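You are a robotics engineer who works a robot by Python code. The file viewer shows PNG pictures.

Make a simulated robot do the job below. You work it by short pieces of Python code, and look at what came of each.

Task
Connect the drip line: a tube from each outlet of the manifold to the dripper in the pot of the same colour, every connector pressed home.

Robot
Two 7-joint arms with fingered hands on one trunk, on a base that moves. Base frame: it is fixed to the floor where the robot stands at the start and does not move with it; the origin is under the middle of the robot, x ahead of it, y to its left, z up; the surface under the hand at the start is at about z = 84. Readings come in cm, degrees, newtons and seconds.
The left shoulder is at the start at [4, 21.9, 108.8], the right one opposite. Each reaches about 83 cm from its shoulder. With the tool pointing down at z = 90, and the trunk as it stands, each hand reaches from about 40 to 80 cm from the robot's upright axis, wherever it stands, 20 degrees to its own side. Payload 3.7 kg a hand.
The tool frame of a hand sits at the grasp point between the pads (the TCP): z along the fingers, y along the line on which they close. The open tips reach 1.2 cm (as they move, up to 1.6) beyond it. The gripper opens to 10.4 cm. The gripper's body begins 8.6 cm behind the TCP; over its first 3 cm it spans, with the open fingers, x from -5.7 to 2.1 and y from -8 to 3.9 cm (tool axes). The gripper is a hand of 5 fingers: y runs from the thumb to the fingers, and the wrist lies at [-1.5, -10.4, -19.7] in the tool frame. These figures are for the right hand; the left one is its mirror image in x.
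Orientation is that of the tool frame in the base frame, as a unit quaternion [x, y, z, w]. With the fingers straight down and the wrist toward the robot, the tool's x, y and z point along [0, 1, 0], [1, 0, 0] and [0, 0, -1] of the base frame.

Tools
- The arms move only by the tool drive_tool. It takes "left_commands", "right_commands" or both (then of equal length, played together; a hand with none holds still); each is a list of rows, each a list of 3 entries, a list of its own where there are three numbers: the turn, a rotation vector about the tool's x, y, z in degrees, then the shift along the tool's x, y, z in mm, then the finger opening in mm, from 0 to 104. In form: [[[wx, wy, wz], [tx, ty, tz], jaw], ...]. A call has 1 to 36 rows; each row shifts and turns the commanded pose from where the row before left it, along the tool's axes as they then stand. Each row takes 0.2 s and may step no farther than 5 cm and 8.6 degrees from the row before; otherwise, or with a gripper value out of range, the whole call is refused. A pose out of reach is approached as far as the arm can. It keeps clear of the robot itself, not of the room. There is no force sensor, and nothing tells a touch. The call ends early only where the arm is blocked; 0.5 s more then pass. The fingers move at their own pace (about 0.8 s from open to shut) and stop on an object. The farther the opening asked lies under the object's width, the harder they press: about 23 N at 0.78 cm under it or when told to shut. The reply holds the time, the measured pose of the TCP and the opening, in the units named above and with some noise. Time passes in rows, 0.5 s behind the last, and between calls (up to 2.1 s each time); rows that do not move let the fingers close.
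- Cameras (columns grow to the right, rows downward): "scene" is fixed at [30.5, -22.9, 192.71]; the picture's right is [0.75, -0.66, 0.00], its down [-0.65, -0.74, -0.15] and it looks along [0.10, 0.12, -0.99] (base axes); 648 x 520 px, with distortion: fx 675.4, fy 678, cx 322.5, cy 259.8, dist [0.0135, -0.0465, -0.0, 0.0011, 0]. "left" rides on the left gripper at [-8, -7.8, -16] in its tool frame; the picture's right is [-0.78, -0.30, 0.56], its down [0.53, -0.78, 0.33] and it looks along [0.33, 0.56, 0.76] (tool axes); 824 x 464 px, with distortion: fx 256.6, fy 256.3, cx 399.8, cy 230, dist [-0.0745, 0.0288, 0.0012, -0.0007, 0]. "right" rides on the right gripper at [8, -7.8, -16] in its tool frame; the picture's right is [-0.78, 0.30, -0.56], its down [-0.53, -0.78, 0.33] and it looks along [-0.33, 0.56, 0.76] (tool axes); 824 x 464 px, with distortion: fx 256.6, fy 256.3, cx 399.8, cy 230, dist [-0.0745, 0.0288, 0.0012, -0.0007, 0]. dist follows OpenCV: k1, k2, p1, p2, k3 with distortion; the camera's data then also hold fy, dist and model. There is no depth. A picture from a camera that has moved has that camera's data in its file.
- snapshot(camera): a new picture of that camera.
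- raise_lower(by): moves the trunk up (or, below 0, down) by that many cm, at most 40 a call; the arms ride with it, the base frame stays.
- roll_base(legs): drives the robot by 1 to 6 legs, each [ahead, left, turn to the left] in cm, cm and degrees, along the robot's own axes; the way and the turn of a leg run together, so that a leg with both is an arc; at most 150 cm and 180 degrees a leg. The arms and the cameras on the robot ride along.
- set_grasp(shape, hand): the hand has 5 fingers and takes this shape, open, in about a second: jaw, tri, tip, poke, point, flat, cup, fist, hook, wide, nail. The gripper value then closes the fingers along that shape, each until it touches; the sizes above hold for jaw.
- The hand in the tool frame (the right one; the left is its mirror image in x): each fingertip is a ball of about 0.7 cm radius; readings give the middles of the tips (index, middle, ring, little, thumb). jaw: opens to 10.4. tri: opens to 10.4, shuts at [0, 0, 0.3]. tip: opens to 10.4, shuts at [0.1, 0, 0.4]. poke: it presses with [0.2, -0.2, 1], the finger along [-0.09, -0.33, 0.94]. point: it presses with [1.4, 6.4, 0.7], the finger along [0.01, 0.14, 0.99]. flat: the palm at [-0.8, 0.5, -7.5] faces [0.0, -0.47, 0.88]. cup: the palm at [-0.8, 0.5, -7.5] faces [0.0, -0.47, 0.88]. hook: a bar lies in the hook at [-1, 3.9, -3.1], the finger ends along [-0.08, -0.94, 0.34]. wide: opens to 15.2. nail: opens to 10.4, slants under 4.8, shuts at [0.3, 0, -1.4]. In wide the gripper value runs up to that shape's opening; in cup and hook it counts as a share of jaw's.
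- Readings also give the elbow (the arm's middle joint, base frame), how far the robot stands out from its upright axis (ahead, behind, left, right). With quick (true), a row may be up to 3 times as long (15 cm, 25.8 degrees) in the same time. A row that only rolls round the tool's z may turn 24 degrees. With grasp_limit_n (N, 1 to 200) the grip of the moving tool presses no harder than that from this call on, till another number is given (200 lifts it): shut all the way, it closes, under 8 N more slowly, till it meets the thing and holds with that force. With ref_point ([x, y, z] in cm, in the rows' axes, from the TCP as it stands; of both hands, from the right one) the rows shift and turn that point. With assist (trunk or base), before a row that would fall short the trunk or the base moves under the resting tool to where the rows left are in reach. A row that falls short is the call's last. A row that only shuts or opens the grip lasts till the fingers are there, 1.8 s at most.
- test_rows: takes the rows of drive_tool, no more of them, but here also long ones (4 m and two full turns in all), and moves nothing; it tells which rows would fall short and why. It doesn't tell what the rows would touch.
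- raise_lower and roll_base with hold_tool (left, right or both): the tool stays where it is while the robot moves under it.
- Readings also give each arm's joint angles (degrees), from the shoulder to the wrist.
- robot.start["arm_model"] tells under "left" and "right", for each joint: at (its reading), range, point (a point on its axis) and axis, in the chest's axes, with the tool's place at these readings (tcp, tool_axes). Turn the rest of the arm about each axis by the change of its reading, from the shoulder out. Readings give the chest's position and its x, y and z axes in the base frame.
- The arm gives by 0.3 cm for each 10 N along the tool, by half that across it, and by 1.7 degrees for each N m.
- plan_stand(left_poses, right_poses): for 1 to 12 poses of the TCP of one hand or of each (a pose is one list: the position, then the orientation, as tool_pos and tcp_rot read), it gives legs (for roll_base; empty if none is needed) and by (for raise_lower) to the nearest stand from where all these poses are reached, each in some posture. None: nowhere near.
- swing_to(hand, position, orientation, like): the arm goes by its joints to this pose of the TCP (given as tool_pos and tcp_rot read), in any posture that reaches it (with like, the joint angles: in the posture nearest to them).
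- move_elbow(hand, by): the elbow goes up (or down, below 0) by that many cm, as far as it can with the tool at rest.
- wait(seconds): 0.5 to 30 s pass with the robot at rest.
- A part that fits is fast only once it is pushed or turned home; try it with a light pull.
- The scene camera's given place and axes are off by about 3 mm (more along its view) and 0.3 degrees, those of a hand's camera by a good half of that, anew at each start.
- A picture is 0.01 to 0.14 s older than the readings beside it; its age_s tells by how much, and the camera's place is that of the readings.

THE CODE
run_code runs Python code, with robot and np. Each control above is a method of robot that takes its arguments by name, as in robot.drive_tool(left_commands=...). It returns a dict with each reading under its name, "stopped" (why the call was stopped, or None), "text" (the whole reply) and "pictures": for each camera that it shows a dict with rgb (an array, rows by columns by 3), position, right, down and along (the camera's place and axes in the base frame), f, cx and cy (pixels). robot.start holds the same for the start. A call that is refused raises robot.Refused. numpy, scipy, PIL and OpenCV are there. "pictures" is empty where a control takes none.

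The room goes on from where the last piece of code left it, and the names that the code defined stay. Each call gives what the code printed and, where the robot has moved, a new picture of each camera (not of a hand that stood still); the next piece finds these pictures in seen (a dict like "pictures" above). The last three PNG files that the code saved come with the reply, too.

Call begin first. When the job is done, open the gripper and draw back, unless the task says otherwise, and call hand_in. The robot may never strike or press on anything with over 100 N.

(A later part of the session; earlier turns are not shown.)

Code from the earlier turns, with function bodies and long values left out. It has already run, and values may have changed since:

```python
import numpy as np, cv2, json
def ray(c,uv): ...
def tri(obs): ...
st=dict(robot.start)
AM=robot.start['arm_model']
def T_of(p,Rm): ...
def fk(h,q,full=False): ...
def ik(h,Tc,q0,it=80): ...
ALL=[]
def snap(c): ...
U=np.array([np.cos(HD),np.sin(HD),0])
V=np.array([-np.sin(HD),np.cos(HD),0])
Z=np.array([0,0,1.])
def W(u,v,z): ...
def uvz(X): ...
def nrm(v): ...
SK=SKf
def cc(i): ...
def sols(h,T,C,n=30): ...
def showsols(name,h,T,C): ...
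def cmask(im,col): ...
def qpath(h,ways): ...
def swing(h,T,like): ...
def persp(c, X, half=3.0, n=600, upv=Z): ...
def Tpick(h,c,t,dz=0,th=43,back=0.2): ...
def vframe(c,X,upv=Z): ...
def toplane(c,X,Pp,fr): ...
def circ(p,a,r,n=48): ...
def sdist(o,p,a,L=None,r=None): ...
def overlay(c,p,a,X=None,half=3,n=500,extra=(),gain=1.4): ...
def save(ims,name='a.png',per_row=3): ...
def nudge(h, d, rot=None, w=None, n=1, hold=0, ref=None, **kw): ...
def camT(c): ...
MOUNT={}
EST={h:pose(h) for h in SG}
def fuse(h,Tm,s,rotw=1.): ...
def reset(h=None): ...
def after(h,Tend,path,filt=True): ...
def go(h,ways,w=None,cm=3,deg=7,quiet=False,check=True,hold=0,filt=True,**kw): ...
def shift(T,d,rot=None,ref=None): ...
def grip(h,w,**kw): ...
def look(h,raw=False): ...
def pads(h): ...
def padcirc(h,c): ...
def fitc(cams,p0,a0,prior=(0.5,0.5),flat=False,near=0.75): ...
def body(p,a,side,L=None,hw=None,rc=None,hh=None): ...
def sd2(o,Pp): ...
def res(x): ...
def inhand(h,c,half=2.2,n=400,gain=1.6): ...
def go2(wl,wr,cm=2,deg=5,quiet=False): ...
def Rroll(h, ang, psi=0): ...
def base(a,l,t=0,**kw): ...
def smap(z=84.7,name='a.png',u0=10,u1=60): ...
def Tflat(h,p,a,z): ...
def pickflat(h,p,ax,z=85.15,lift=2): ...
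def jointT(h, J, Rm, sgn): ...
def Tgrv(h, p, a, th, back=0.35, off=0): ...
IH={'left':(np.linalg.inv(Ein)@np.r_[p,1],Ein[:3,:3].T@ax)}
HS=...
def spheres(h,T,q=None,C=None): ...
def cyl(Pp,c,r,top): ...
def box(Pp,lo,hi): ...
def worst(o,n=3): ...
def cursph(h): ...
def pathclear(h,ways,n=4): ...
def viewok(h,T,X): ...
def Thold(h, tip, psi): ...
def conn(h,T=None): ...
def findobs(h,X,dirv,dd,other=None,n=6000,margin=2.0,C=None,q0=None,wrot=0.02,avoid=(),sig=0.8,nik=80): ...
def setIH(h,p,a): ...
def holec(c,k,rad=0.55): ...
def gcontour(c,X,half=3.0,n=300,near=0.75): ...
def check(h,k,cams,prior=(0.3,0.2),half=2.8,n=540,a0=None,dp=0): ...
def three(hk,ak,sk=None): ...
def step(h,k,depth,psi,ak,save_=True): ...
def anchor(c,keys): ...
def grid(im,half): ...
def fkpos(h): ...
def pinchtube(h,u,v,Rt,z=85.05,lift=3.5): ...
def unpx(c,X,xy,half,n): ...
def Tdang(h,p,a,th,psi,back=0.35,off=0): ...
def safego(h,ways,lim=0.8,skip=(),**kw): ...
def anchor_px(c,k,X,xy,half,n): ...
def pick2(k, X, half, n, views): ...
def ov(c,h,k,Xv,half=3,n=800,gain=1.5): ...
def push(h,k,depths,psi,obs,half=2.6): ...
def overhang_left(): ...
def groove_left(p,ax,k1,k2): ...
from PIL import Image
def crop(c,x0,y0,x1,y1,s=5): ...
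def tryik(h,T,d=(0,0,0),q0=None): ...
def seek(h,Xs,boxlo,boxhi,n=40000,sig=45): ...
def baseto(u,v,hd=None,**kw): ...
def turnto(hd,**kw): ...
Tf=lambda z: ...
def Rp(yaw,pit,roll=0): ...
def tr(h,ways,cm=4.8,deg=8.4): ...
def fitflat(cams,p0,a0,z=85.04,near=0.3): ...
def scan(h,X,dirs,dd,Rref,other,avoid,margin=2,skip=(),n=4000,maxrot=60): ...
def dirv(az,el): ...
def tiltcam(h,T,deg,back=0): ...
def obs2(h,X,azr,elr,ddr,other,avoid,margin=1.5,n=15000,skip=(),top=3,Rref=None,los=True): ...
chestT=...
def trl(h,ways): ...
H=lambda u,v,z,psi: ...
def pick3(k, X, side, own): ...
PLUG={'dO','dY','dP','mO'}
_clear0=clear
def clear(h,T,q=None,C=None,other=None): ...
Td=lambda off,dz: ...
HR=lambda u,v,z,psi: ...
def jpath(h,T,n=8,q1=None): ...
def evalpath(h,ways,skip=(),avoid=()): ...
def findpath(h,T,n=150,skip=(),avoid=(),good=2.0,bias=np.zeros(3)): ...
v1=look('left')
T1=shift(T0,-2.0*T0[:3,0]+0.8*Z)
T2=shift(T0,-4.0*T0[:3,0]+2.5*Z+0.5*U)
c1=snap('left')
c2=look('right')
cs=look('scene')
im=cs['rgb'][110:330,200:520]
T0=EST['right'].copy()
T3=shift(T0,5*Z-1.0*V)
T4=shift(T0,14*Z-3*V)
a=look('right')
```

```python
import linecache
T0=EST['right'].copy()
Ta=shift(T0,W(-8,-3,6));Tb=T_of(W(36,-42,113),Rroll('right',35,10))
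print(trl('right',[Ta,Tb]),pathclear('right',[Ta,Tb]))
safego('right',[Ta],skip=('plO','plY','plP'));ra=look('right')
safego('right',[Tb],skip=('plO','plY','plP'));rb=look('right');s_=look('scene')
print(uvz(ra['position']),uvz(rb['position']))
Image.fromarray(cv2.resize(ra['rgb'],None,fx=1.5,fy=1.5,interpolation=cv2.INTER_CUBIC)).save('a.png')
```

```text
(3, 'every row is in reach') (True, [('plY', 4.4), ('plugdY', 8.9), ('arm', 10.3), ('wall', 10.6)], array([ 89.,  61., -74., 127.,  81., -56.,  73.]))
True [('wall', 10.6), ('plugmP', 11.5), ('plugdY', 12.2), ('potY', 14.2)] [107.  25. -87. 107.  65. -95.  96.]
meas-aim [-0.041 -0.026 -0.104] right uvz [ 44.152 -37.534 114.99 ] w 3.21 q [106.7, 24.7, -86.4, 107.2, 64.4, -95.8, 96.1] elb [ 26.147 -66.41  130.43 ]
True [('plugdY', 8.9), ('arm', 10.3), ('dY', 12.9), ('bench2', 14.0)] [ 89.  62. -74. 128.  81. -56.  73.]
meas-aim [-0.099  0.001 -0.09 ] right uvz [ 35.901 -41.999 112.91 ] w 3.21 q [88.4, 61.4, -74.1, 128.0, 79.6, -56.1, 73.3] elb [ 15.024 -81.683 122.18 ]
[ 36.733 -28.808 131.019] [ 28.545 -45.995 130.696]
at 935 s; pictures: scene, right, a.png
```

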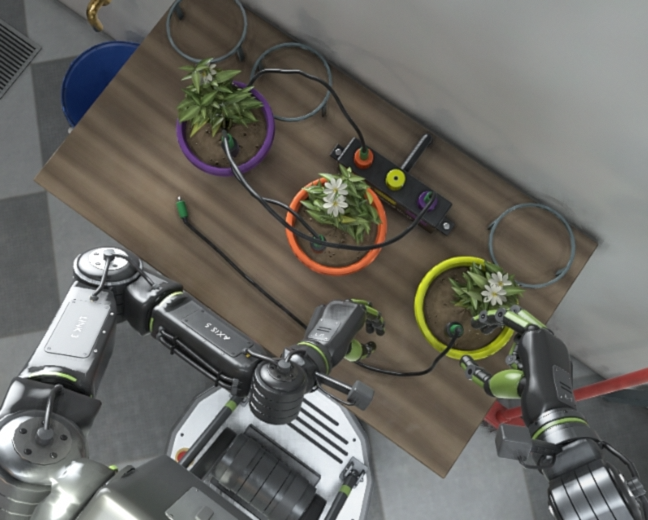

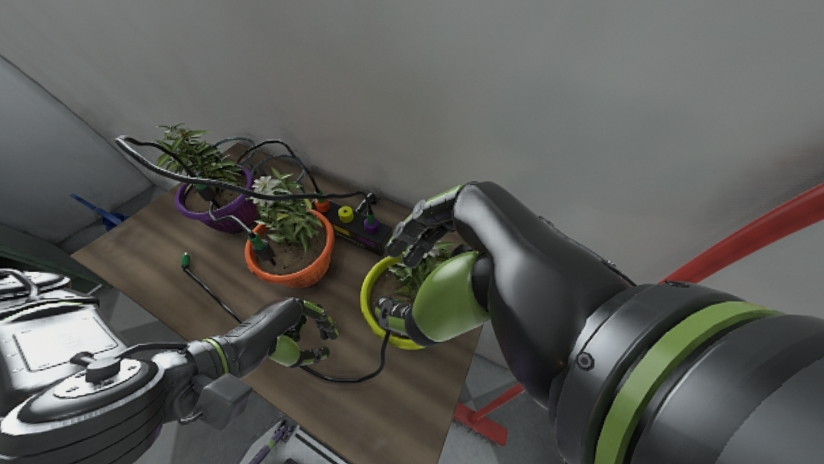

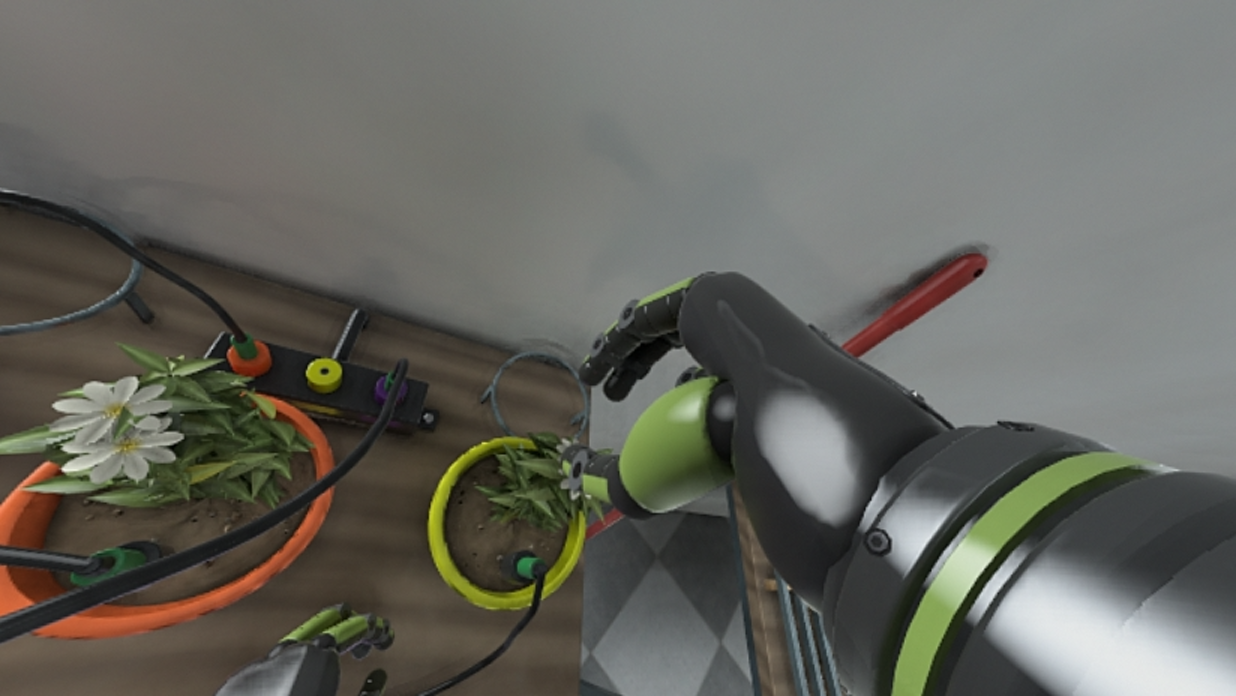

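```python
def dens(P,n=20):
    P=np.array(P,float);return np.vstack([np.linspace(P[i],P[i+1],n,endpoint=False) for i in range(len(P)-1)]+[P[-1:]])
def curve3(c1,P1,c2,P2,zr=(85,130)):
    A=dens(P1,6);B=dens(P2,12);RA=[ray(c1,p) for p in A];RB=[ray(c2,p) for p in B]
    D=np.zeros((len(A),len(B)));X=np.zeros((len(A),len(B),3))
    for i,(o1,d1) in enumerate(RA):
        for j,(o2,d2) in enumerate(RB):
            w=o1-o2;b=d1@d2;den=1-b*b;s=(b*(d2@w)-(d1@w))/den;t=((d2@w)-b*(d1@w))/den
            p,q=o1+s*d1,o2+t*d2;D[i,j]=np.linalg.norm(p-q);X[i,j]=(p+q)/2
    Cc=np.full(D.shape,1e9);Cc[0]=D[0]+0.05*np.arange(len(B));bp=np.zeros(D.shape,int)
    for i in range(1,len(A)):
        for j in range(len(B)):
            lo=max(0,j-10);cs=Cc[i-1,lo:j+1]+0.1*np.linalg.norm(X[i-1,lo:j+1]-X[i,j],axis=1)**2;k=cs.argmin();Cc[i,j]=cs[k]+D[i,j];bp[i,j]=lo+k
    j=(Cc[-1]+0.05*np.arange(len(B))[::-1]).argmin();out=[]
    for i in range(len(A)-1,-1,-1): out.append(np.r_[uvz(X[i,j]),D[i,j]]);j=bp[i,j]
    return np.array(out[::-1])
Ps=[(428,199),(432,198),(424,211),(412,228),(395,241),(370,246),(345,246),(320,241),(295,230),(272,212),(252,192),(236,168),(226,146),(224,134),(228,141)]
Pr=[(370,217),(372,196),(355,194),(320,196),(280,197),(250,194),(220,184),(190,179),(160,171),(135,156),(118,140),(125,138),(160,147),(183,164),(200,186)]
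T3=curve3(s_,Ps,rb,Pr);print(T3[::3].round(1));print(np.linalg.norm(np.diff(T3[:,:3],axis=0),axis=1).sum())
Image.fromarray(crop(rb,80,100,440,330,4)).save('a.png');Image.fromarray(crop(s_,160,40,480,290,4)).save('b.png')
```

```text
[[ 50.4 -27.8 101.4   0.2]
 [ 50.4 -27.9 101.5   0.1]
 [ 50.5 -28.  101.5   0.3]
 [ 49.3 -28.2 102.7   0.1]
 [ 47.9 -28.3 103.9   0.1]
 [ 45.9 -28.3 105.8   0.2]
 [ 44.3 -28.3 107.2   0. ]
 [ 42.7 -27.9 108.3   0.1]
 [ 41.2 -27.6 109.5   0.1]
 [ 39.7 -26.5 110.4   0.1]
 [ 38.5 -25.5 111.3   0.1]
 [ 37.5 -24.3 111.9   0. ]
 [ 36.4 -23.2 113.6   0. ]
 [ 35.7 -21.8 114.1   0. ]
 [ 35.  -20.5 114.4   0. ]
 [ 34.7 -19.  114.6   0. ]
 [ 34.3 -17.4 115.    0. ]
 [ 34.4 -15.8 115.2   0. ]
 [ 34.5 -14.  115.1   0. ]
 [ 34.8 -12.3 114.7   0. ]
 [ 35.1 -10.6 114.6   0. ]
 [ 35.7  -8.9 114.6   0. ]
 [ 36.6  -7.  113.5   0.1]
 [ 37.5  -5.3 112.1   0.1]
 [ 38.6  -3.4 110.4   0. ]
 [ 39.3  -2.5 109.4   0.1]
 [ 40.   -1.6 108.5   0.1]
 [ 39.9  -2.1 108.4   0. ]
 [ 39.7  -2.5 108.4   0.2]]
48.208282902431094
at 935 s; pictures: a.png, b.png
```

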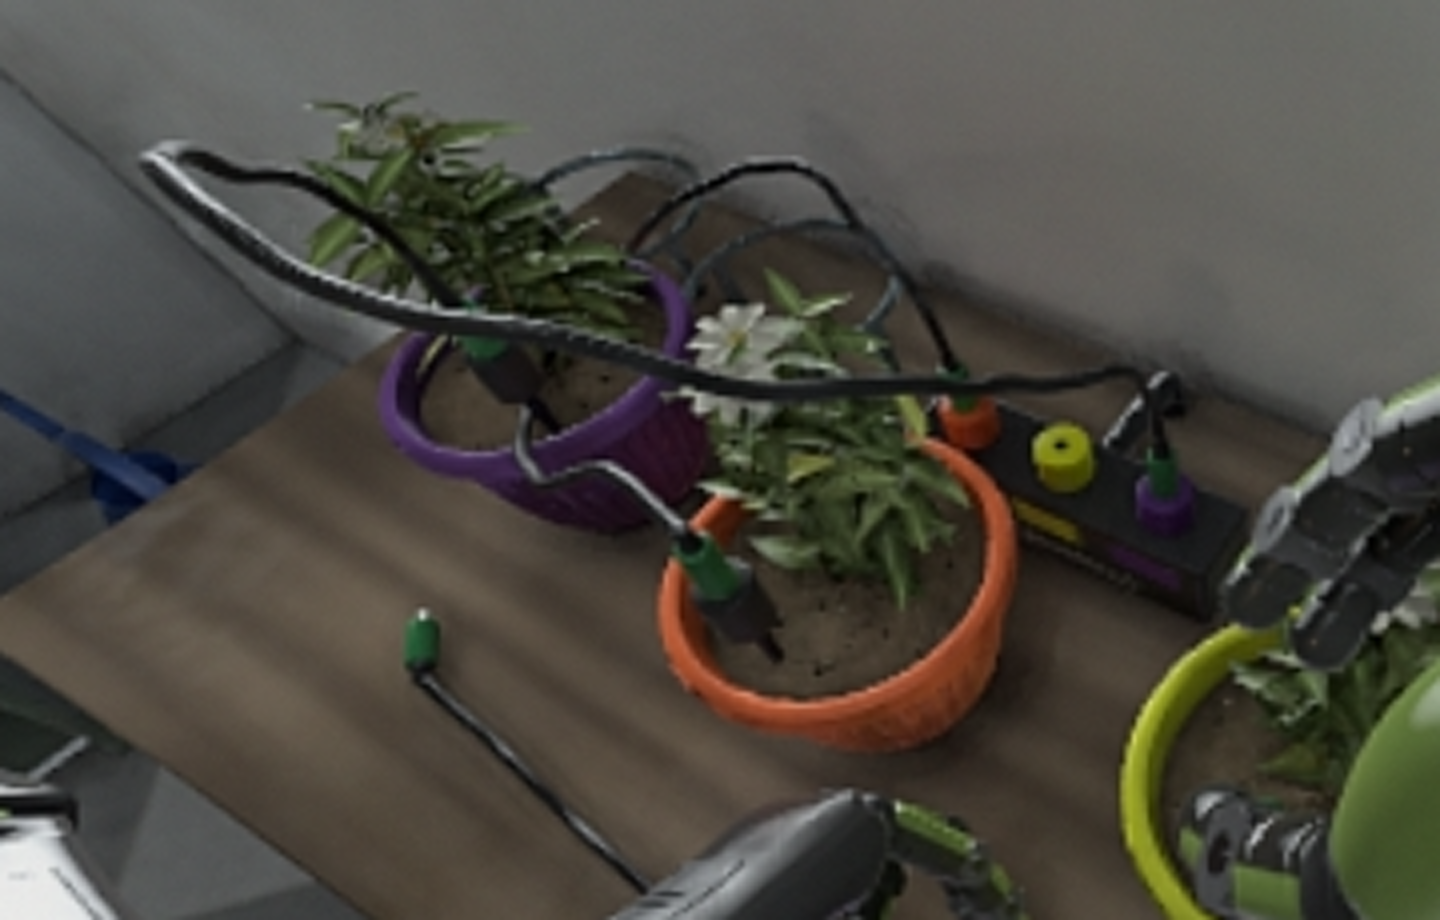

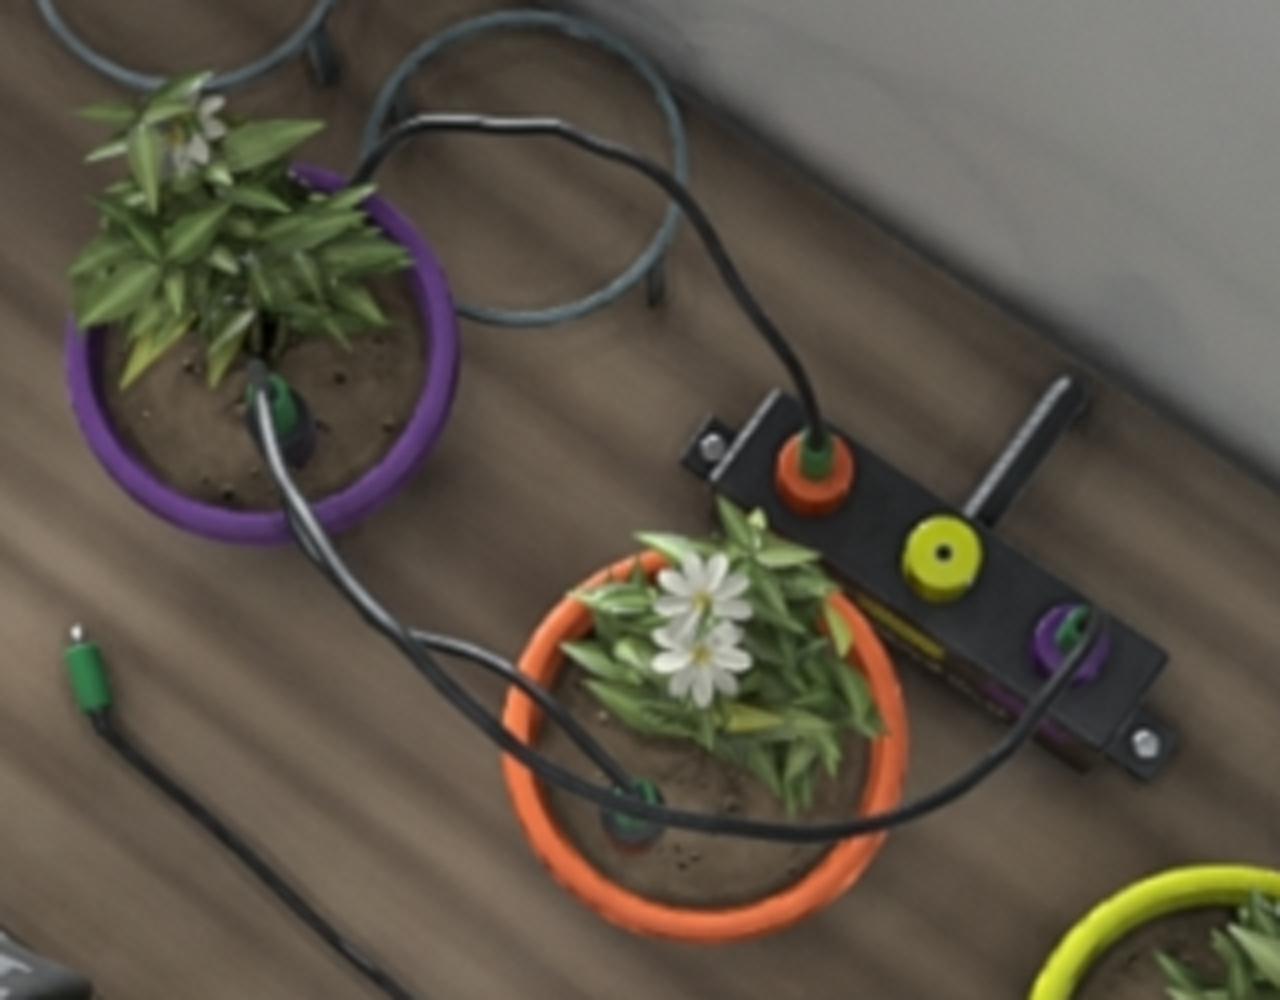

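```python
cs4=lambda P,x0,y0:[((x+.5)/4-.5+x0,(y+.5)/4-.5+y0) for x,y in P]
TO=curve3(s_,cs4([(818,440),(810,380),(780,330),(740,285),(710,235),(680,195),(630,158),(560,128),(480,122),(420,122),(385,145),(358,185)],160,40),rb,cs4([(955,375),(935,325),(905,275),(865,232),(830,190),(800,168),(760,163),(720,178),(680,202),(650,228),(630,255)],80,100))
print(TO[::5].round(1))
TUB={'tP':dens([(53.1,-27.6,94),(52.6,-27.8,98)]+[tuple(x[:3]) for x in T3[9:80:4]]+[(40.8,0.2,105),(41,1,101)],3),'tO':np.vstack([dens([(53.1,-15.6,94)]+[tuple(x[:3]) for x in TO[4::5]],3),dens([(37,-18.7,101),(37,-14,101),(37,-9,99),(37,-4,96)],4)])}
def clear(h,T,q=None,C=None,other=None):
    o=_clear0(h,T,q,C,other);Pp,r=spheres(h,T,q,C)
    for k in PLUG: X=uvz(SK[k]);o['plug'+k]=float((cyl(Pp,X,0.8,X[2]+3.5)-r).min())
    for k,Q in TUB.items(): o[k]=float((np.linalg.norm(Pp[:,None]-Q[None],axis=2)-r[:,None]).min()-0.35)
    return o
print(HS.round(1))
C0=chestT();print(uvz(C0[:3,3]))
th_=np.radians(12);IH['left']=(np.array([0.12,0.2,0.6]),nrm(np.array([np.sin(th_),-0.05,np.cos(th_)])))
for psi in (0,20,40,60,75,90,105):
    T=Thold('left',SK['mY']-1.0*Z,psi);print(psi,worst(clear('left',T),6),uvz(T[:3,:3]@[1.5,-10.4,-19.7]+T[:3,3]).round(1),uvz((T@MOUNT['left'])[:3,3]).round(1))
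```

```text
[[ 53.2 -15.5  93.7   0. ]
 [ 53.6 -14.6  96.9   0.1]
 [ 54.3 -13.1  97.6   0.1]
 [ 54.6 -11.6  98.6   0. ]
 [ 54.7 -10.2 100.1   0. ]
 [ 55.3  -8.6 100.4   0. ]
 [ 55.8  -7.2 100.3   0. ]
 [ 55.9  -5.3 100.5   0.1]
 [ 55.7  -3.  100.    0.1]
 [ 55.2  -0.5  98.8   0.1]
 [ 54.4   1.9  97.4   0.1]
 [ 53.7   3.6  96.2   0. ]
 [ 52.6   4.2  95.6   0.1]
 [ 51.2   4.3  95.1   0. ]]
[[  0.9   1.5   0.4   0.8]
 [ -0.9   1.5   0.4   0.8]
 [  0.   -1.5   0.3   0.8]
 [  0.9   3.2  -2.    1. ]
 [ -0.9   3.2  -2.    1. ]
 [  0.   -2.8  -2.5   1.1]
 [  0.5  -3.3  -5.5   1.9]
 [  0.8   3.   -6.5   1.6]
 [ -2.    3.   -6.5   1.6]
 [ -4.2   2.   -7.    1.6]
 [ -2.8   0.5  -4.3   1.2]
 [ -4.    0.   -5.2   1.2]
 [  0.    0.   -9.    2.3]
 [ -3.5  -0.5  -9.5   2.3]
 [  0.   -3.5 -10.5   2.4]
 [ -3.3  -3.5 -11.5   2.4]
 [ -1.5  -5.8 -13.6   4. ]
 [ -1.5  -8.  -16.5   3.8]
 [ -1.5 -10.4 -19.7   5.8]
 [  8.4  -8.5 -17.    2.8]
 [  4.   -8.  -16.5   1.5]]
[ -6.05  -33.044 121.92 ]
0 [('plO', -3.2), ('tP', -0.2), ('tO', 0.6), ('mY', 0.6), ('potO', 0.9), ('plugmO', 1.4)] [ 41.5 -16.  111.5] [ 44.2 -26.1 110. ]
20 [('plO', -3.1), ('mY', 0.6), ('tO', 0.7), ('potO', 1.0), ('tP', 1.5), ('plugmO', 1.6)] [ 44.1 -12.4 111.5] [ 43.2 -22.8 110. ]
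40 [('plO', -0.7), ('mY', 0.6), ('potO', 1.7), ('tO', 2.2), ('plugmO', 2.3), ('mani', 2.4)] [ 47.8  -9.9 111.5] [ 43.4 -19.3 110. ]
60 [('mY', 0.6), ('plO', 1.2), ('plugmO', 1.4), ('plugmP', 1.7), ('tO', 1.8), ('tP', 2.2)] [ 52.1  -8.8 111.5] [ 44.8 -16.2 110. ]
75 [('mY', 0.6), ('plugmO', 1.1), ('tO', 1.3), ('plugmP', 1.4), ('tP', 1.9), ('plO', 2.2)] [ 55.5  -9.  111.5] [ 46.5 -14.2 110. ]
90 [('mY', 0.6), ('wall', 1.0), ('plugmO', 1.1), ('tO', 1.3), ('plugmP', 1.5), ('tP', 1.9)] [ 58.7 -10.1 111.5] [ 48.6 -12.7 110. ]
105 [('wall', -1.8), ('mY', 0.6), ('plugmP', 1.2), ('plugmO', 1.6), ('tP', 1.7), ('tO', 1.7)] [ 61.5 -11.9 111.5] [ 51.1 -11.9 110. ]
at 935 s; pictures: none, as the robot has not moved
```

```python
print(robot.start['text'][:1500])
import re
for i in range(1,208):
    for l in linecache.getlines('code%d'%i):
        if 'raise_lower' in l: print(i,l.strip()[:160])
_,pp,_=fk('left',np.array(st['left_joint angles']),True);print(uvz(pp@C0[:3,:3].T+C0[:3,3]).round(1));print(AM['left']['range'])
print([ (round(c['st'].get('time',0)) if 'time' in c['st'] else None,round(c['st']['chest position'][2])) for c in ALL[::25]])
```

```text
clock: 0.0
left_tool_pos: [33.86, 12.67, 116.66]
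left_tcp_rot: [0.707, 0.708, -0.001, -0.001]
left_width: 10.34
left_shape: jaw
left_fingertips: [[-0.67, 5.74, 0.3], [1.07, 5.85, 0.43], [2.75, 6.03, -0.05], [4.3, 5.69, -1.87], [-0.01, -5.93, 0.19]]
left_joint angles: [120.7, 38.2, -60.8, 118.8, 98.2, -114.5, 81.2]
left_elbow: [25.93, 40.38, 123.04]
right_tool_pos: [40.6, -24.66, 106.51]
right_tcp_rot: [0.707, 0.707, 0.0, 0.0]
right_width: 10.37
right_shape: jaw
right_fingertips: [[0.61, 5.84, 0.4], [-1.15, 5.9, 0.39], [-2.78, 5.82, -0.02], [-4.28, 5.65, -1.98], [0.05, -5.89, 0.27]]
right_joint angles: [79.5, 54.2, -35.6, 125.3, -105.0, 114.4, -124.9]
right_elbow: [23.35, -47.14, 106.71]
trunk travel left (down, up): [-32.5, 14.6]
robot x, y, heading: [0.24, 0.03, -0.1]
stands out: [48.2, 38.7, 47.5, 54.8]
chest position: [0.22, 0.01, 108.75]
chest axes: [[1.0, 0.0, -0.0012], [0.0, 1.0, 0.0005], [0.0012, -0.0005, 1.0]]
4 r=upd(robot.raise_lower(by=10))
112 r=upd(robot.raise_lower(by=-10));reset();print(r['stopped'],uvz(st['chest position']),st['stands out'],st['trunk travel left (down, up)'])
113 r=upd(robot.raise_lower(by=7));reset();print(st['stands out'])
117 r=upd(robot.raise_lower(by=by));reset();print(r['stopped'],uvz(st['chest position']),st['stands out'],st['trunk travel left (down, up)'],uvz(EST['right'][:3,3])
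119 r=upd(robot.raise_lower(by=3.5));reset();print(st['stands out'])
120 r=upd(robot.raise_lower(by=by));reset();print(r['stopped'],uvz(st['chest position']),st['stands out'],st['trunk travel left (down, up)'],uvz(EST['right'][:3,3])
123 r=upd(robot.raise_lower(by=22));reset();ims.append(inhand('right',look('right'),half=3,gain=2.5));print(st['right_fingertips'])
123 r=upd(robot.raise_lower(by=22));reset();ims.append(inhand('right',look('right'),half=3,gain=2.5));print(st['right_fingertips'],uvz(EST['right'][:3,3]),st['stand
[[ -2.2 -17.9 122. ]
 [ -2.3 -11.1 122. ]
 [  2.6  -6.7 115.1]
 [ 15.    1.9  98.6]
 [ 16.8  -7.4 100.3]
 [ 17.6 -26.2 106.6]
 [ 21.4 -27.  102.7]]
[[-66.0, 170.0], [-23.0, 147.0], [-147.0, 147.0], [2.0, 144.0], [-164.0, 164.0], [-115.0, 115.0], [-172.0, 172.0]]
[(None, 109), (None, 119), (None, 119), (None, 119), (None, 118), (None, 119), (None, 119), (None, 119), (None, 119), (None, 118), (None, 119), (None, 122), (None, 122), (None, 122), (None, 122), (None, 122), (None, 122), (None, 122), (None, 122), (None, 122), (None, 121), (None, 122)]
at 935 s; pictures: none, as the robot has not moved
```

```python
def nullsweep(h,T,C,q0,steps=26,dq=5):
    rg=np.array(AM[h]['range']);Tc=np.linalg.inv(C)@T;q,ok=ik(h,Tc,q0)
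    if not ok: return []
    out=[q]
    for sg in (1,-1):
        qq=q.copy();prev=None
        for i in range(steps):
            Tt,p,a=fk(h,qq,True);J=np.r_[np.cross(a,Tt[:3,3]-p).T,20*a.T];nv=np.linalg.svd(J)[2][-1]
            if prev is None: nv*=sg*np.sign(nv[2])
            else: nv*=np.sign(nv@prev)
            prev=nv;q2,ok=ik(h,Tc,qq+dq*nv,it=20)
            if not ok or np.linalg.norm(q2-qq)<1: break
            qq=q2;out.append(qq)
    return out
def elb(h,q,C): return uvz(C[:3,:3]@fk(h,q,True)[1][3]+C[:3,3])
rgL=np.array(AM['left']['range'])
for cu,cv in ((-6,-33),(-6,-24),(-6,-15),(-6,-6),(-3,-20),(-3,-5)):
    C=shift(C0,W(cu+6,cv+33,1.3))
    for psi in (45,65,80):
        T=Thold('left',SK['mY']-1.0*Z,psi);best=None
        for q in nullsweep('left',T,C,np.array([90,30,-90,70,50,-80,80.])):
            m=min((q-rgL[:,0]).min(),(rgL[:,1]-q).min())
            if m<4: continue
            Pp,r=spheres('left',T,q,C);d=float((np.linalg.norm(Pp[18:,None]-TUB['tP'][None],axis=2)-r[18:,None]).min()-0.35)
            if best is None or d>best[0]: best=(round(d,1),q.round(0),elb('left',q,C).round(0))
        print(cu,cv,psi,best)
print(st['stands out'])
```

```text
-6 -33 45 (1.3, array([ 44.,   2.,  -1.,  69.,  37., -89., -34.]), array([ 21., -10., 102.]))
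-6 -33 65 (1.2, array([ 54.,  -1.,   6.,  51.,  36., -97., -58.]), array([ 24., -11., 106.]))
-6 -33 80 (-0.4, array([  86.,   14., -120.,   30.,  160.,  -71.,  -79.]), array([ 29.,  -5., 120.]))
-6 -24 45 (1.6, array([  99.,   15., -135.,   68.,  157.,  -21.,  -34.]), array([ 29.,   5., 127.]))
-6 -24 65 (2.3, array([  91.,   13., -124.,   49.,  159.,  -45.,  -57.]), array([ 29.,   3., 123.]))
-6 -24 80 (-0.1, array([  85.,    4., -119.,   25.,  159.,  -68.,  -73.]), array([ 29.,  -2., 119.]))
-6 -15 45 (1.8, array([  98.,    2., -136.,   60.,  158.,  -20.,  -25.]), array([ 29.,   7., 126.]))
-6 -15 65 (2.2, array([  89.,   -0., -124.,   39.,  158.,  -45.,  -51.]), array([ 29.,   5., 121.]))
-6 -15 80 None
-6 -6 45 (1.0, array([  94.,  -13., -138.,   43.,  159.,  -24.,  -19.]), array([ 28.,   8., 124.]))
-6 -6 65 None
-6 -6 80 None
-3 -20 45 (3.1, array([ 103.,   11., -139.,   75.,  158.,  -13.,  -28.]), array([ 32.,   7., 129.]))
-3 -20 65 (3.9, array([  95.,   12., -127.,   60.,  159.,  -36.,  -52.]), array([ 32.,   7., 125.]))
-3 -20 80 (3.2, array([  89.,    7., -122.,   44.,  159.,  -55.,  -66.]), array([ 32.,   4., 122.]))
-3 -5 45 (2.6, array([  97.,  -11., -137.,   54.,  147.,  -18.,   -6.]), array([ 32.,   9., 126.]))
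-3 -5 65 (2.8, array([  88.,  -13., -127.,   33.,  159.,  -41.,  -43.]), array([ 31.,   8., 121.]))
-3 -5 80 None
[48.6, 30.1, 41.4, 55.7]
at 935 s; pictures: none, as the robot has not moved
```

```python
cl=look('left')
XY=SK['dY']+1.0*Z
C0=chestT()
OS=obs2('right',XY,(-100,-70),(8,28),(15,26),cursph('left'),[],margin=2.5,n=9000,Rref=Rroll('right',60,0),los=False)
save([overlay(cl,None,None,X=XY,half=3.5,n=600,gain=1.7),overlay(cl,None,None,X=SK['dO']+Z,half=3.5,n=600,gain=1.7)])
print(uvz(cl['position']))
```

```text
az -84 el 11 d 15 tcp [ 23.5 -44.2  94.1] cam [ 36.6 -56.2 102.2] z [-0.53  0.84  0.12] y [ 0.23  0.28 -0.93] [163.  96.] [('table', 3.9), ('bench2', 5.0), ('potY', 6.9)] [ 54.  64. -86. 107. 137. -56.  58.]
az -73 el 14 d 15 tcp [ 25.7 -40.4  93.5] cam [ 33.9 -55.3 103.2] z [-0.17  0.99 -0.  ] y [ 0.27  0.04 -0.96] [184. 172.] [('table', 4.1), ('arm', 5.6), ('potY', 6.0)] [ 52.  67. -86. 122. 110. -31.  97.]
az -100 el 12 d 16 tcp [ 27.6 -45.8  93.1] cam [ 40.8 -56.5 102.8] z [-0.48  0.88 -0.03] y [ 0.18  0.06 -0.98] [180. 224.] [('table', 4.1), ('potY', 5.5), ('bench2', 6.3)] [ 61.  62. -87. 102. 127. -61.  75.]
4202 cands
[ 24.005 -34.585 107.824]
at 935 s; pictures: a.png
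```

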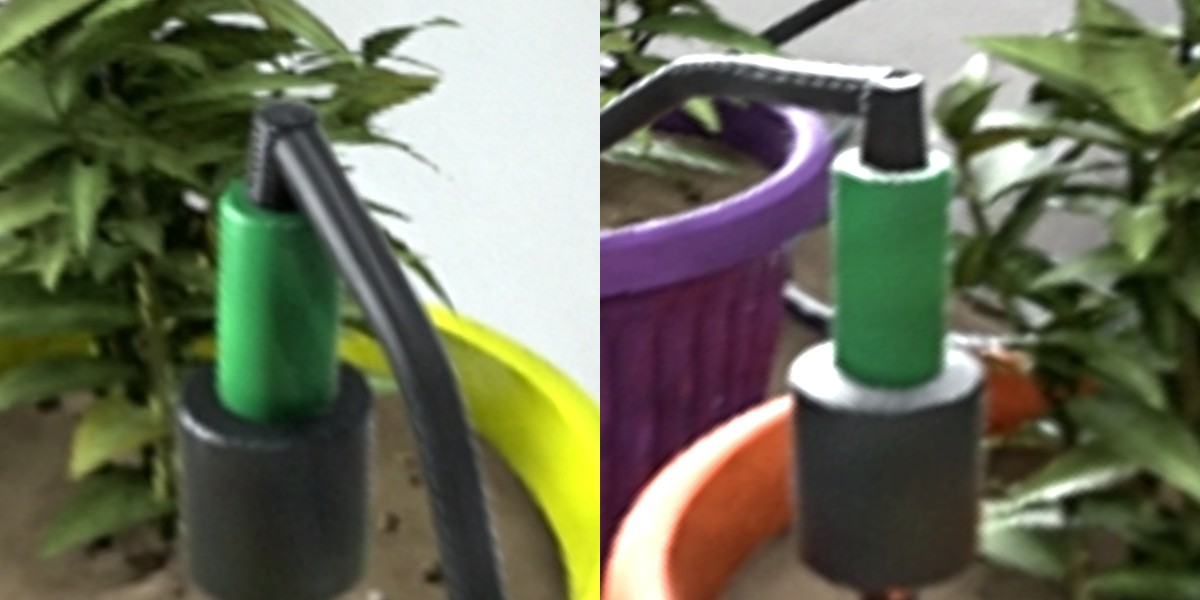

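```python
av2=[(38,-41.3,102,3),(34,-41.5,97,3),(31,-41.5,91,3),(28,-41,86,3)]
OS=obs2('right',XY,(-95,-70),(10,25),(20,26),cursph('left'),av2,margin=3,n=9000,Rref=Rroll('right',60,0),los=False)
for T in OS:
    m,wr=findpath('right',T,n=60,good=3);print(m)
    if m>=2.5: break
go('right',wr,w=10);cr=look('right')
save([overlay(cr,None,None,X=XY,half=3.5,n=600,gain=1.7),overlay(cr,None,None,X=SK['dO']+Z,half=3.5,n=600,gain=1.7)])
```

```text
az -86 el 18 d 21 tcp [ 44.2 -53.2  89.9] cam [ 36.8 -61.4 106. ] z [ 0.02  0.82 -0.57] y [ 1.   -0.06 -0.06] [113. 288.] [('bench2', 3.4), ('table', 3.7), ('potY', 4.5)] [ 45.  64. -72.  96. 120. -14.  14.]
az -83 el 22 d 20 tcp [ 43.6 -53.1  90.3] cam [ 35.7 -59.8 106.9] z [ 0.15  0.81 -0.57] y [ 0.96 -0.26 -0.12] [110. 336.] [('potY', 4.0), ('table', 4.0), ('bench2', 4.8)] [ 49.  68. -80. 105.  42. -11. 101.]
az -87 el 11 d 21 tcp [ 50.7 -51.1  95.2] cam [ 36.9 -62.1 103.5] z [ 0.17  0.8  -0.57] y [0.71 0.3  0.64] [139. 208.] [('bench2', 4.3), ('potY', 4.8), ('rings', 5.0)] [ 29.  39. -27.  74. 130. -46. -56.]
5054 cands
3.720643340382762
meas-aim [-0.006  0.257  0.107] right uvz [ 44.24  -52.947  90.03 ] w 0.91 q [52.0, 65.5, -80.4, 97.1, 125.5, -11.4, 10.8] elb [ 10.006 -83.247 112.36 ]
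at 938 s; pictures: scene, right, a.png
```

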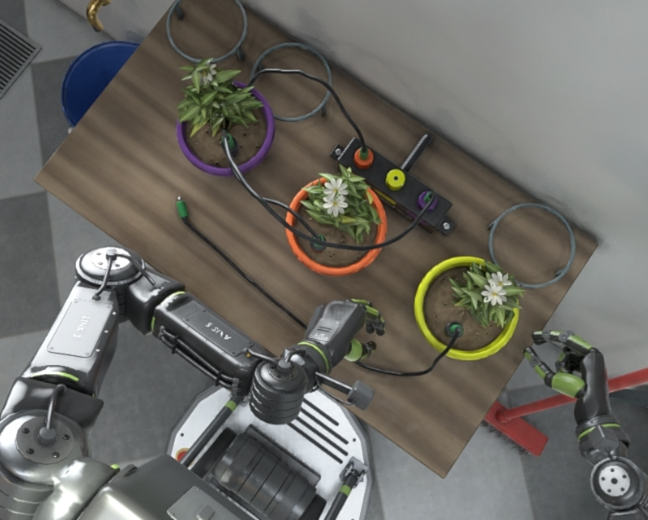

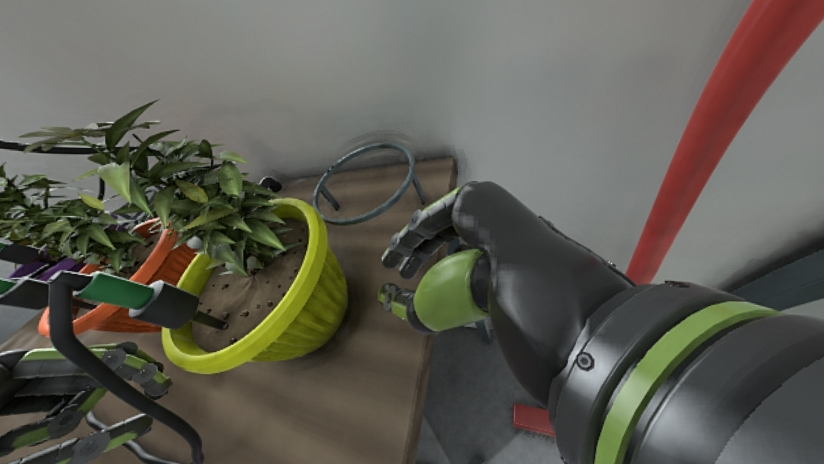

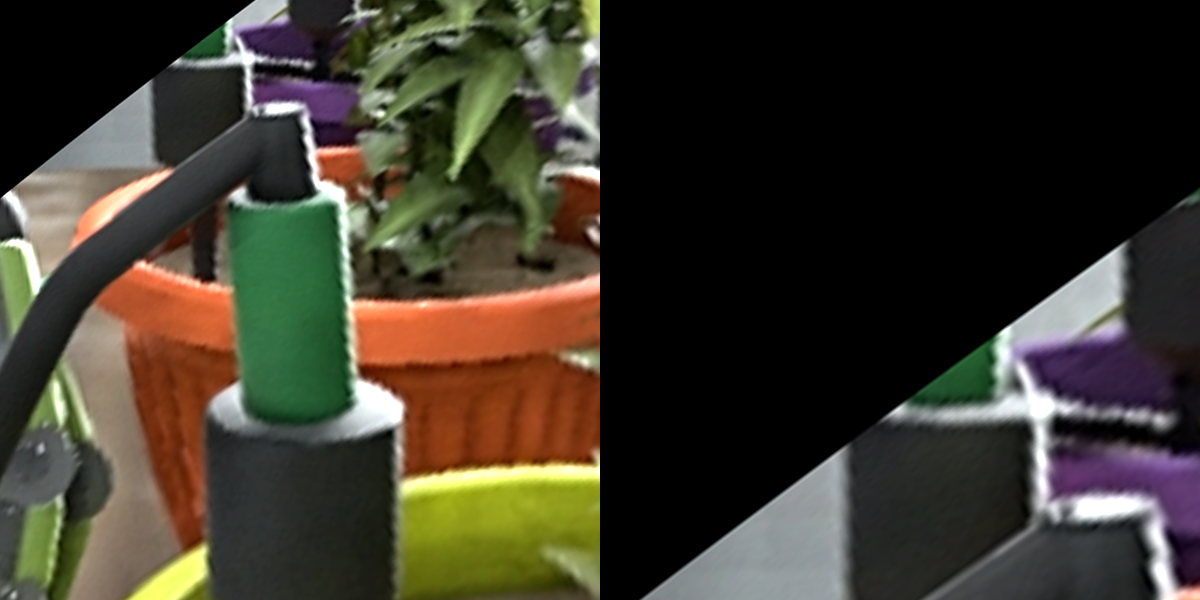

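```python
Pd,e=tri([(cl,unpx(cl,XY,(277,400),3.5,600)),(cr,unpx(cr,XY,(305,410),3.5,600))]);print(uvz(Pd),e,uvz(SK['dY']))
SK['dY']=np.r_[Pd[:2],98.43]
IH['right']=(np.array([-0.12,0.3,0.6]),nrm(np.array([-0.09,-0.10,0.99])))
PLUG.discard('dY')
for psi in (20,35,50):
    T=Thold('right',SK['dY']-1.0*Z,psi);C0=chestT();ok,m,q_=tryik('right',T);print(psi,ok,m,q_,worst(clear('right',T,q_,C0,cursph('left')),5))
PLUG.add('dY')
```

```text
[ 38.247 -41.038  98.03 ] [0.04929443937310489, 0.04929443937309759] [ 38.135 -41.26   98.463]
20 True 16.0 [ 102.   46. -110.  128.   48.  -56.   81.] [('plY', -3.1), ('dY', 0.7), ('arm', 3.6), ('potY', 4.2), ('tP', 10.6)]
35 True 20.0 [ 103.   49. -111.  124.   58.  -43.   58.] [('plY', -2.8), ('dY', 0.7), ('potY', 4.2), ('arm', 5.2), ('tP', 10.2)]
50 True 26.0 [  98.   51. -105.  118.   79.  -38.   24.] [('plY', -2.3), ('dY', 0.7), ('potY', 4.2), ('arm', 7.6), ('tP', 10.0)]
at 938 s; pictures: none, as the robot has not moved
```

```python
X=W(38.2,-41.1,96.5);cands=[]
for i,c in enumerate(ALL):
    if c['name']=='scene': continue
    d=X-np.array(c['position']);dd=np.linalg.norm(d);el=np.degrees(np.arcsin(-d[2]/dd))
    if dd<30 and el<38 and d@np.array(c['along'])/dd>0.6: cands.append((i,c['name'],round(dd),round(el),uvz(np.array(c['position'])).round(0)))
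print(len(cands));
for x in cands[::3]: print(x)
sel=[cands[k][0] for k in np.linspace(0,len(cands)-1,8).astype(int)];print(sel)
save([overlay(cc(ALL[i]),None,None,X=X,half=5,n=420,gain=1.6,extra=[circ(W(38.2,-41.1,98.43),Z,1.15)]) for i in sel],per_row=4)
```

```text
95
(23, 'right', 25, 0, array([ 21., -24.,  96.]))
(26, 'right', 24, 0, array([ 21., -24.,  96.]))
(29, 'right', 24, 0, array([ 21., -24.,  96.]))
(32, 'right', 25, -5, array([ 21., -24.,  94.]))
(35, 'right', 25, -14, array([ 20., -24.,  91.]))
(47, 'right', 25, -7, array([ 20., -24.,  93.]))
(51, 'right', 25, -15, array([ 21., -24.,  90.]))
(54, 'right', 25, -13, array([ 21., -24.,  91.]))
(58, 'right', 29, 37, array([ 20., -27., 114.]))
(62, 'left', 17, 26, array([ 23., -39., 104.]))
(66, 'left', 15, 18, array([ 24., -40., 101.]))
(69, 'left', 17, 31, array([ 24., -39., 105.]))
(72, 'left', 15, 19, array([ 24., -40., 101.]))
(75, 'left', 16, 29, array([ 24., -39., 105.]))
(162, 'right', 25, 11, array([ 25., -20., 101.]))
(167, 'right', 26, 31, array([ 21., -26., 110.]))
(272, 'left', 26, 32, array([ 18., -33., 110.]))
(298, 'left', 19, 24, array([ 21., -41., 104.]))
(303, 'left', 19, 24, array([ 21., -41., 104.]))
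(309, 'left', 19, 24, array([ 21., -41., 104.]))
(315, 'left', 19, 24, array([ 21., -41., 104.]))
(398, 'right', 18, 33, array([ 27., -31., 106.]))
(401, 'right', 16, 20, array([ 27., -31., 102.]))
(478, 'left', 19, 36, array([ 24., -35., 108.]))
(484, 'left', 19, 36, array([ 24., -35., 108.]))
(490, 'left', 19, 36, array([ 24., -34., 108.]))
(496, 'left', 19, 36, array([ 24., -34., 108.]))
(502, 'left', 19, 36, array([ 24., -34., 108.]))
(508, 'left', 19, 36, array([ 24., -34., 108.]))
(514, 'left', 19, 36, array([ 24., -34., 108.]))
(520, 'left', 19, 36, array([ 24., -34., 108.]))
(530, 'left', 19, 36, array([ 24., -35., 108.]))
[23, 36, 61, 76, 302, 402, 500, 531]
at 938 s; pictures: a.png
```

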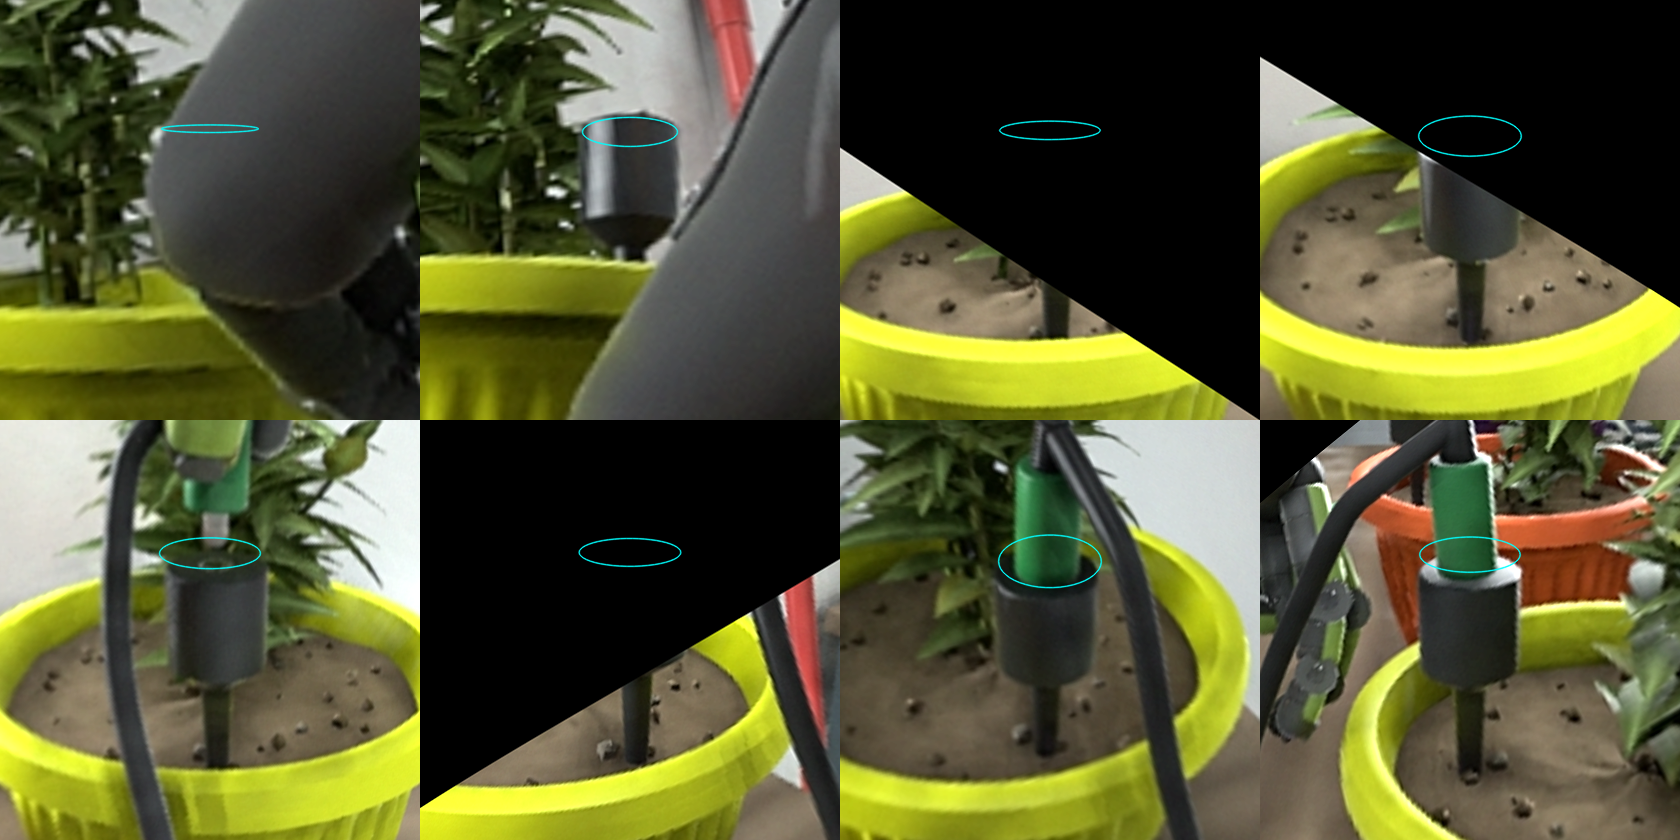

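```python
PLUG.discard('dY');SK['dY']=W(38.2,-41.1,98.35)
for psi in (60,70,80,90):
    T=Thold('right',SK['dY']-1.0*Z,psi);C0=chestT();ok,m,q_=tryik('right',T);print(psi,ok,m,q_,worst(clear('right',T,q_,C0,cursph('left')),5))
Tg=Thold('right',SK['dY']-1.0*Z,72);Tpre=shift(Tg,6*Z)
PLUG.add('dY')
Tm=shift(EST['right'],W(-1,-2,14))
print(trl('right',[Tm,shift(Tpre,W(0,-3,3)),Tpre]),pathclear('right',[Tm,shift(Tpre,W(0,-3,3)),Tpre],6))
```

```text
60 True 30.0 [ 89.  52. -94. 114.  91. -43.   2.] [('plY', -2.6), ('dY', 0.7), ('potY', 4.2), ('arm', 9.4), ('tP', 10.1)]
70 True 36.0 [ 78.  50. -80. 108.  99. -53. -16.] [('plY', -2.9), ('dY', 0.7), ('potY', 4.2), ('arm', 9.9), ('tP', 10.1)]
80 True 42.0 [ 73.  46. -72. 102. 104. -62. -29.] [('plY', -2.9), ('dY', 0.7), ('potY', 4.2), ('bench2', 9.2), ('tP', 9.9)]
90 True 45.0 [ 71.  42. -68.  97. 108. -70. -41.] [('plY', -2.9), ('dY', 0.7), ('potY', 4.2), ('bench2', 9.2), ('tP', 9.5)]
(7, 'every row is in reach') (True, [('plY', -0.9), ('plugdY', 3.2), ('potY', 4.0), ('bench2', 4.8), ('table', 5.5), ('dY', 6.6)], array([ 88.,  49., -82., 107., 107., -57., -17.]))
at 938 s; pictures: scene
```

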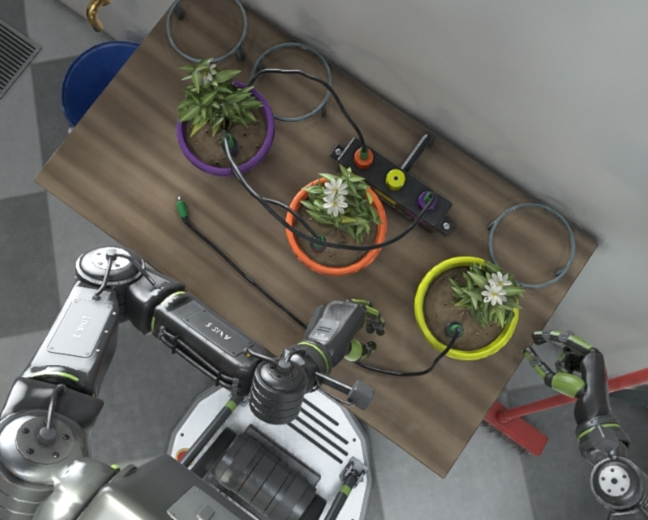

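```python
go('right',[Tm,shift(Tpre,W(0,-3,3)),Tpre],w=30)
go('right',shift(Tg,2.6*Z),cm=1.2)
k1=look('right');cl=look('left')
pc,ac,q=fitc([k1,cr,cl],SK['dY']+1.1*Z,-Z,prior=(0.5,0.1),near=1.0);print(uvz(pc),uvz(ac),q)
p1,_,q=fitc([k1],pc,ac,prior=(0.15,0.02),near=1.0);print(uvz(p1),q)
save([overlay(k1,p1,ac,half=3.5,n=600,gain=1.7),overlay(cl,p1,ac,half=3.5,n=600,gain=1.7)])
```

```text
meas-aim [-0.087 -0.145  0.145] right uvz [ 37.94  -41.567 106.35 ] w 3.01 q [88.1, 49.6, -81.8, 107.5, 106.7, -56.8, -16.3] elb [ 19.972 -77.602 121.39 ]
meas-aim [ 0.008  0.038 -0.075] right uvz [ 38.035 -41.384 102.73 ] w 3.01 q [84.2, 49.8, -84.1, 107.5, 104.2, -52.6, -19.0] elb [ 19.792 -77.795 119.96 ]
[ 38.065 -40.951  99.318] [ 0.061 -0.035 -0.998] [0.086, 0.047, 0.047]
[ 38.156 -40.885  99.387] [0.028]
at 943 s; pictures: scene, right, a.png
```

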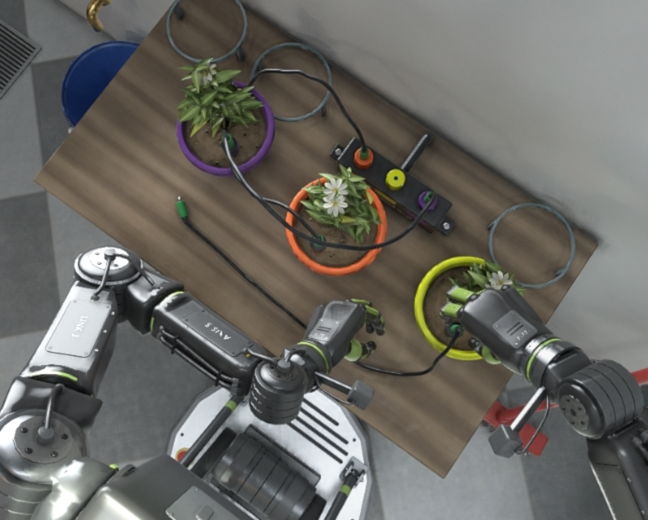

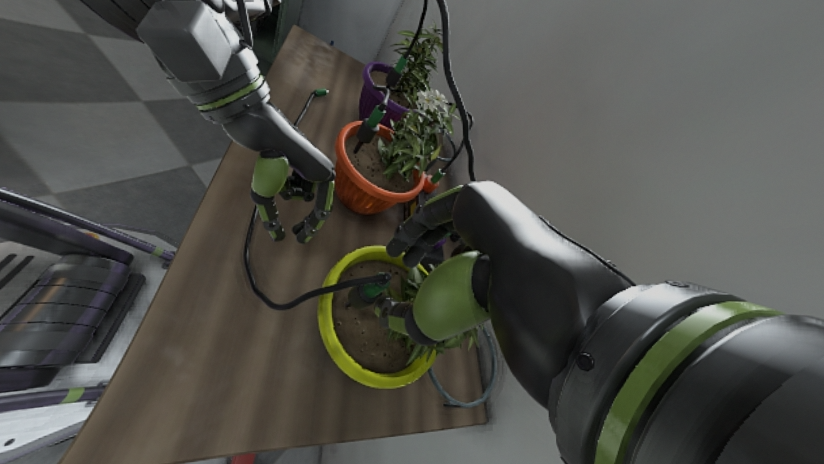

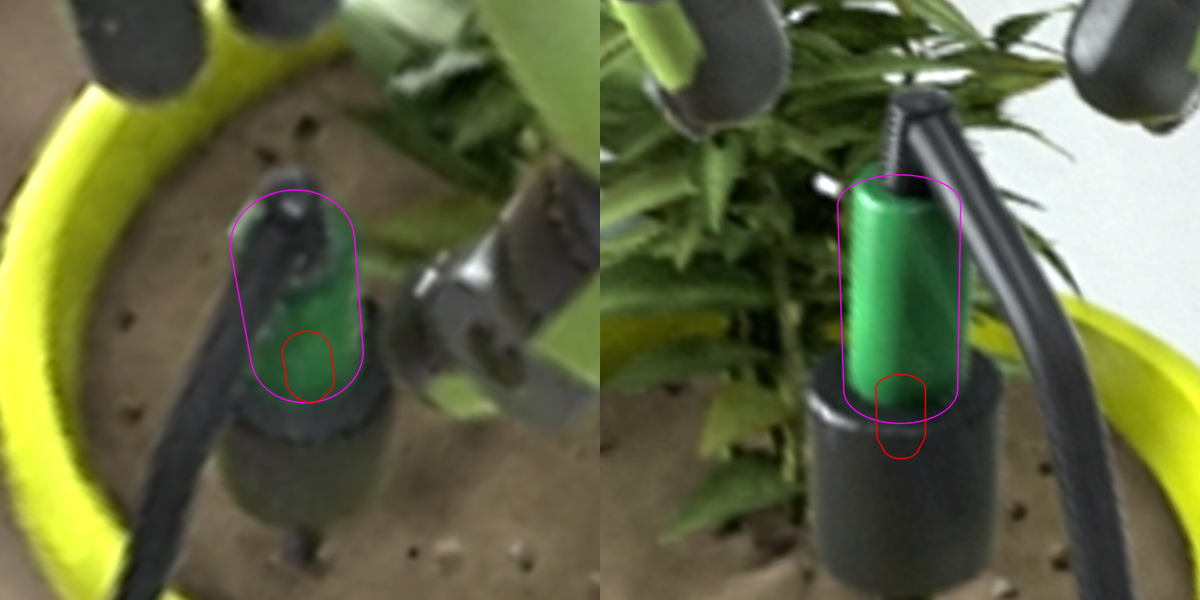

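```python
SK['dY']=W(38.2,-40.95,98.2)
go('right',Thold('right',SK['dY']-1.0*Z,72),cm=0.7,check=False)
grip('right',17);grip('right',0,grasp_limit_n=10);print(st['right_fingertips'])
k1=look('right');cl=look('left');vY=cl
save([overlay(k1,None,None,X=SK['dY']+1.2*Z,half=3,n=600,gain=1.7),grid(overlay(cl,None,None,X=SK['dY']+1.2*Z,half=3,n=600,gain=1.7),3)])
```

```text
right off the aim by 2.09 cm 3.8 deg [0.222 0.474 2.025]
meas-aim [0.222 0.474 2.025] right uvz [ 38.249 -40.798 102.08 ] w 3.02 q [82.9, 49.6, -84.4, 108.6, 100.3, -49.5, -18.4] elb [ 19.837 -77.693 119.76 ]
right width 1.41 tips [0.83, 1.17, 0.36] [0.05, -1.18, 0.24]
right width 0.02 tips [0.89, 0.25, 0.45] [-0.01, -1.22, 0.31]
[[0.89, 0.25, 0.45], [-0.94, 0.14, 0.42], [-2.51, -0.69, -5.42], [-3.65, -0.82, -6.38], [-0.01, -1.22, 0.31]]
at 947 s; pictures: scene, right, left, a.png
```

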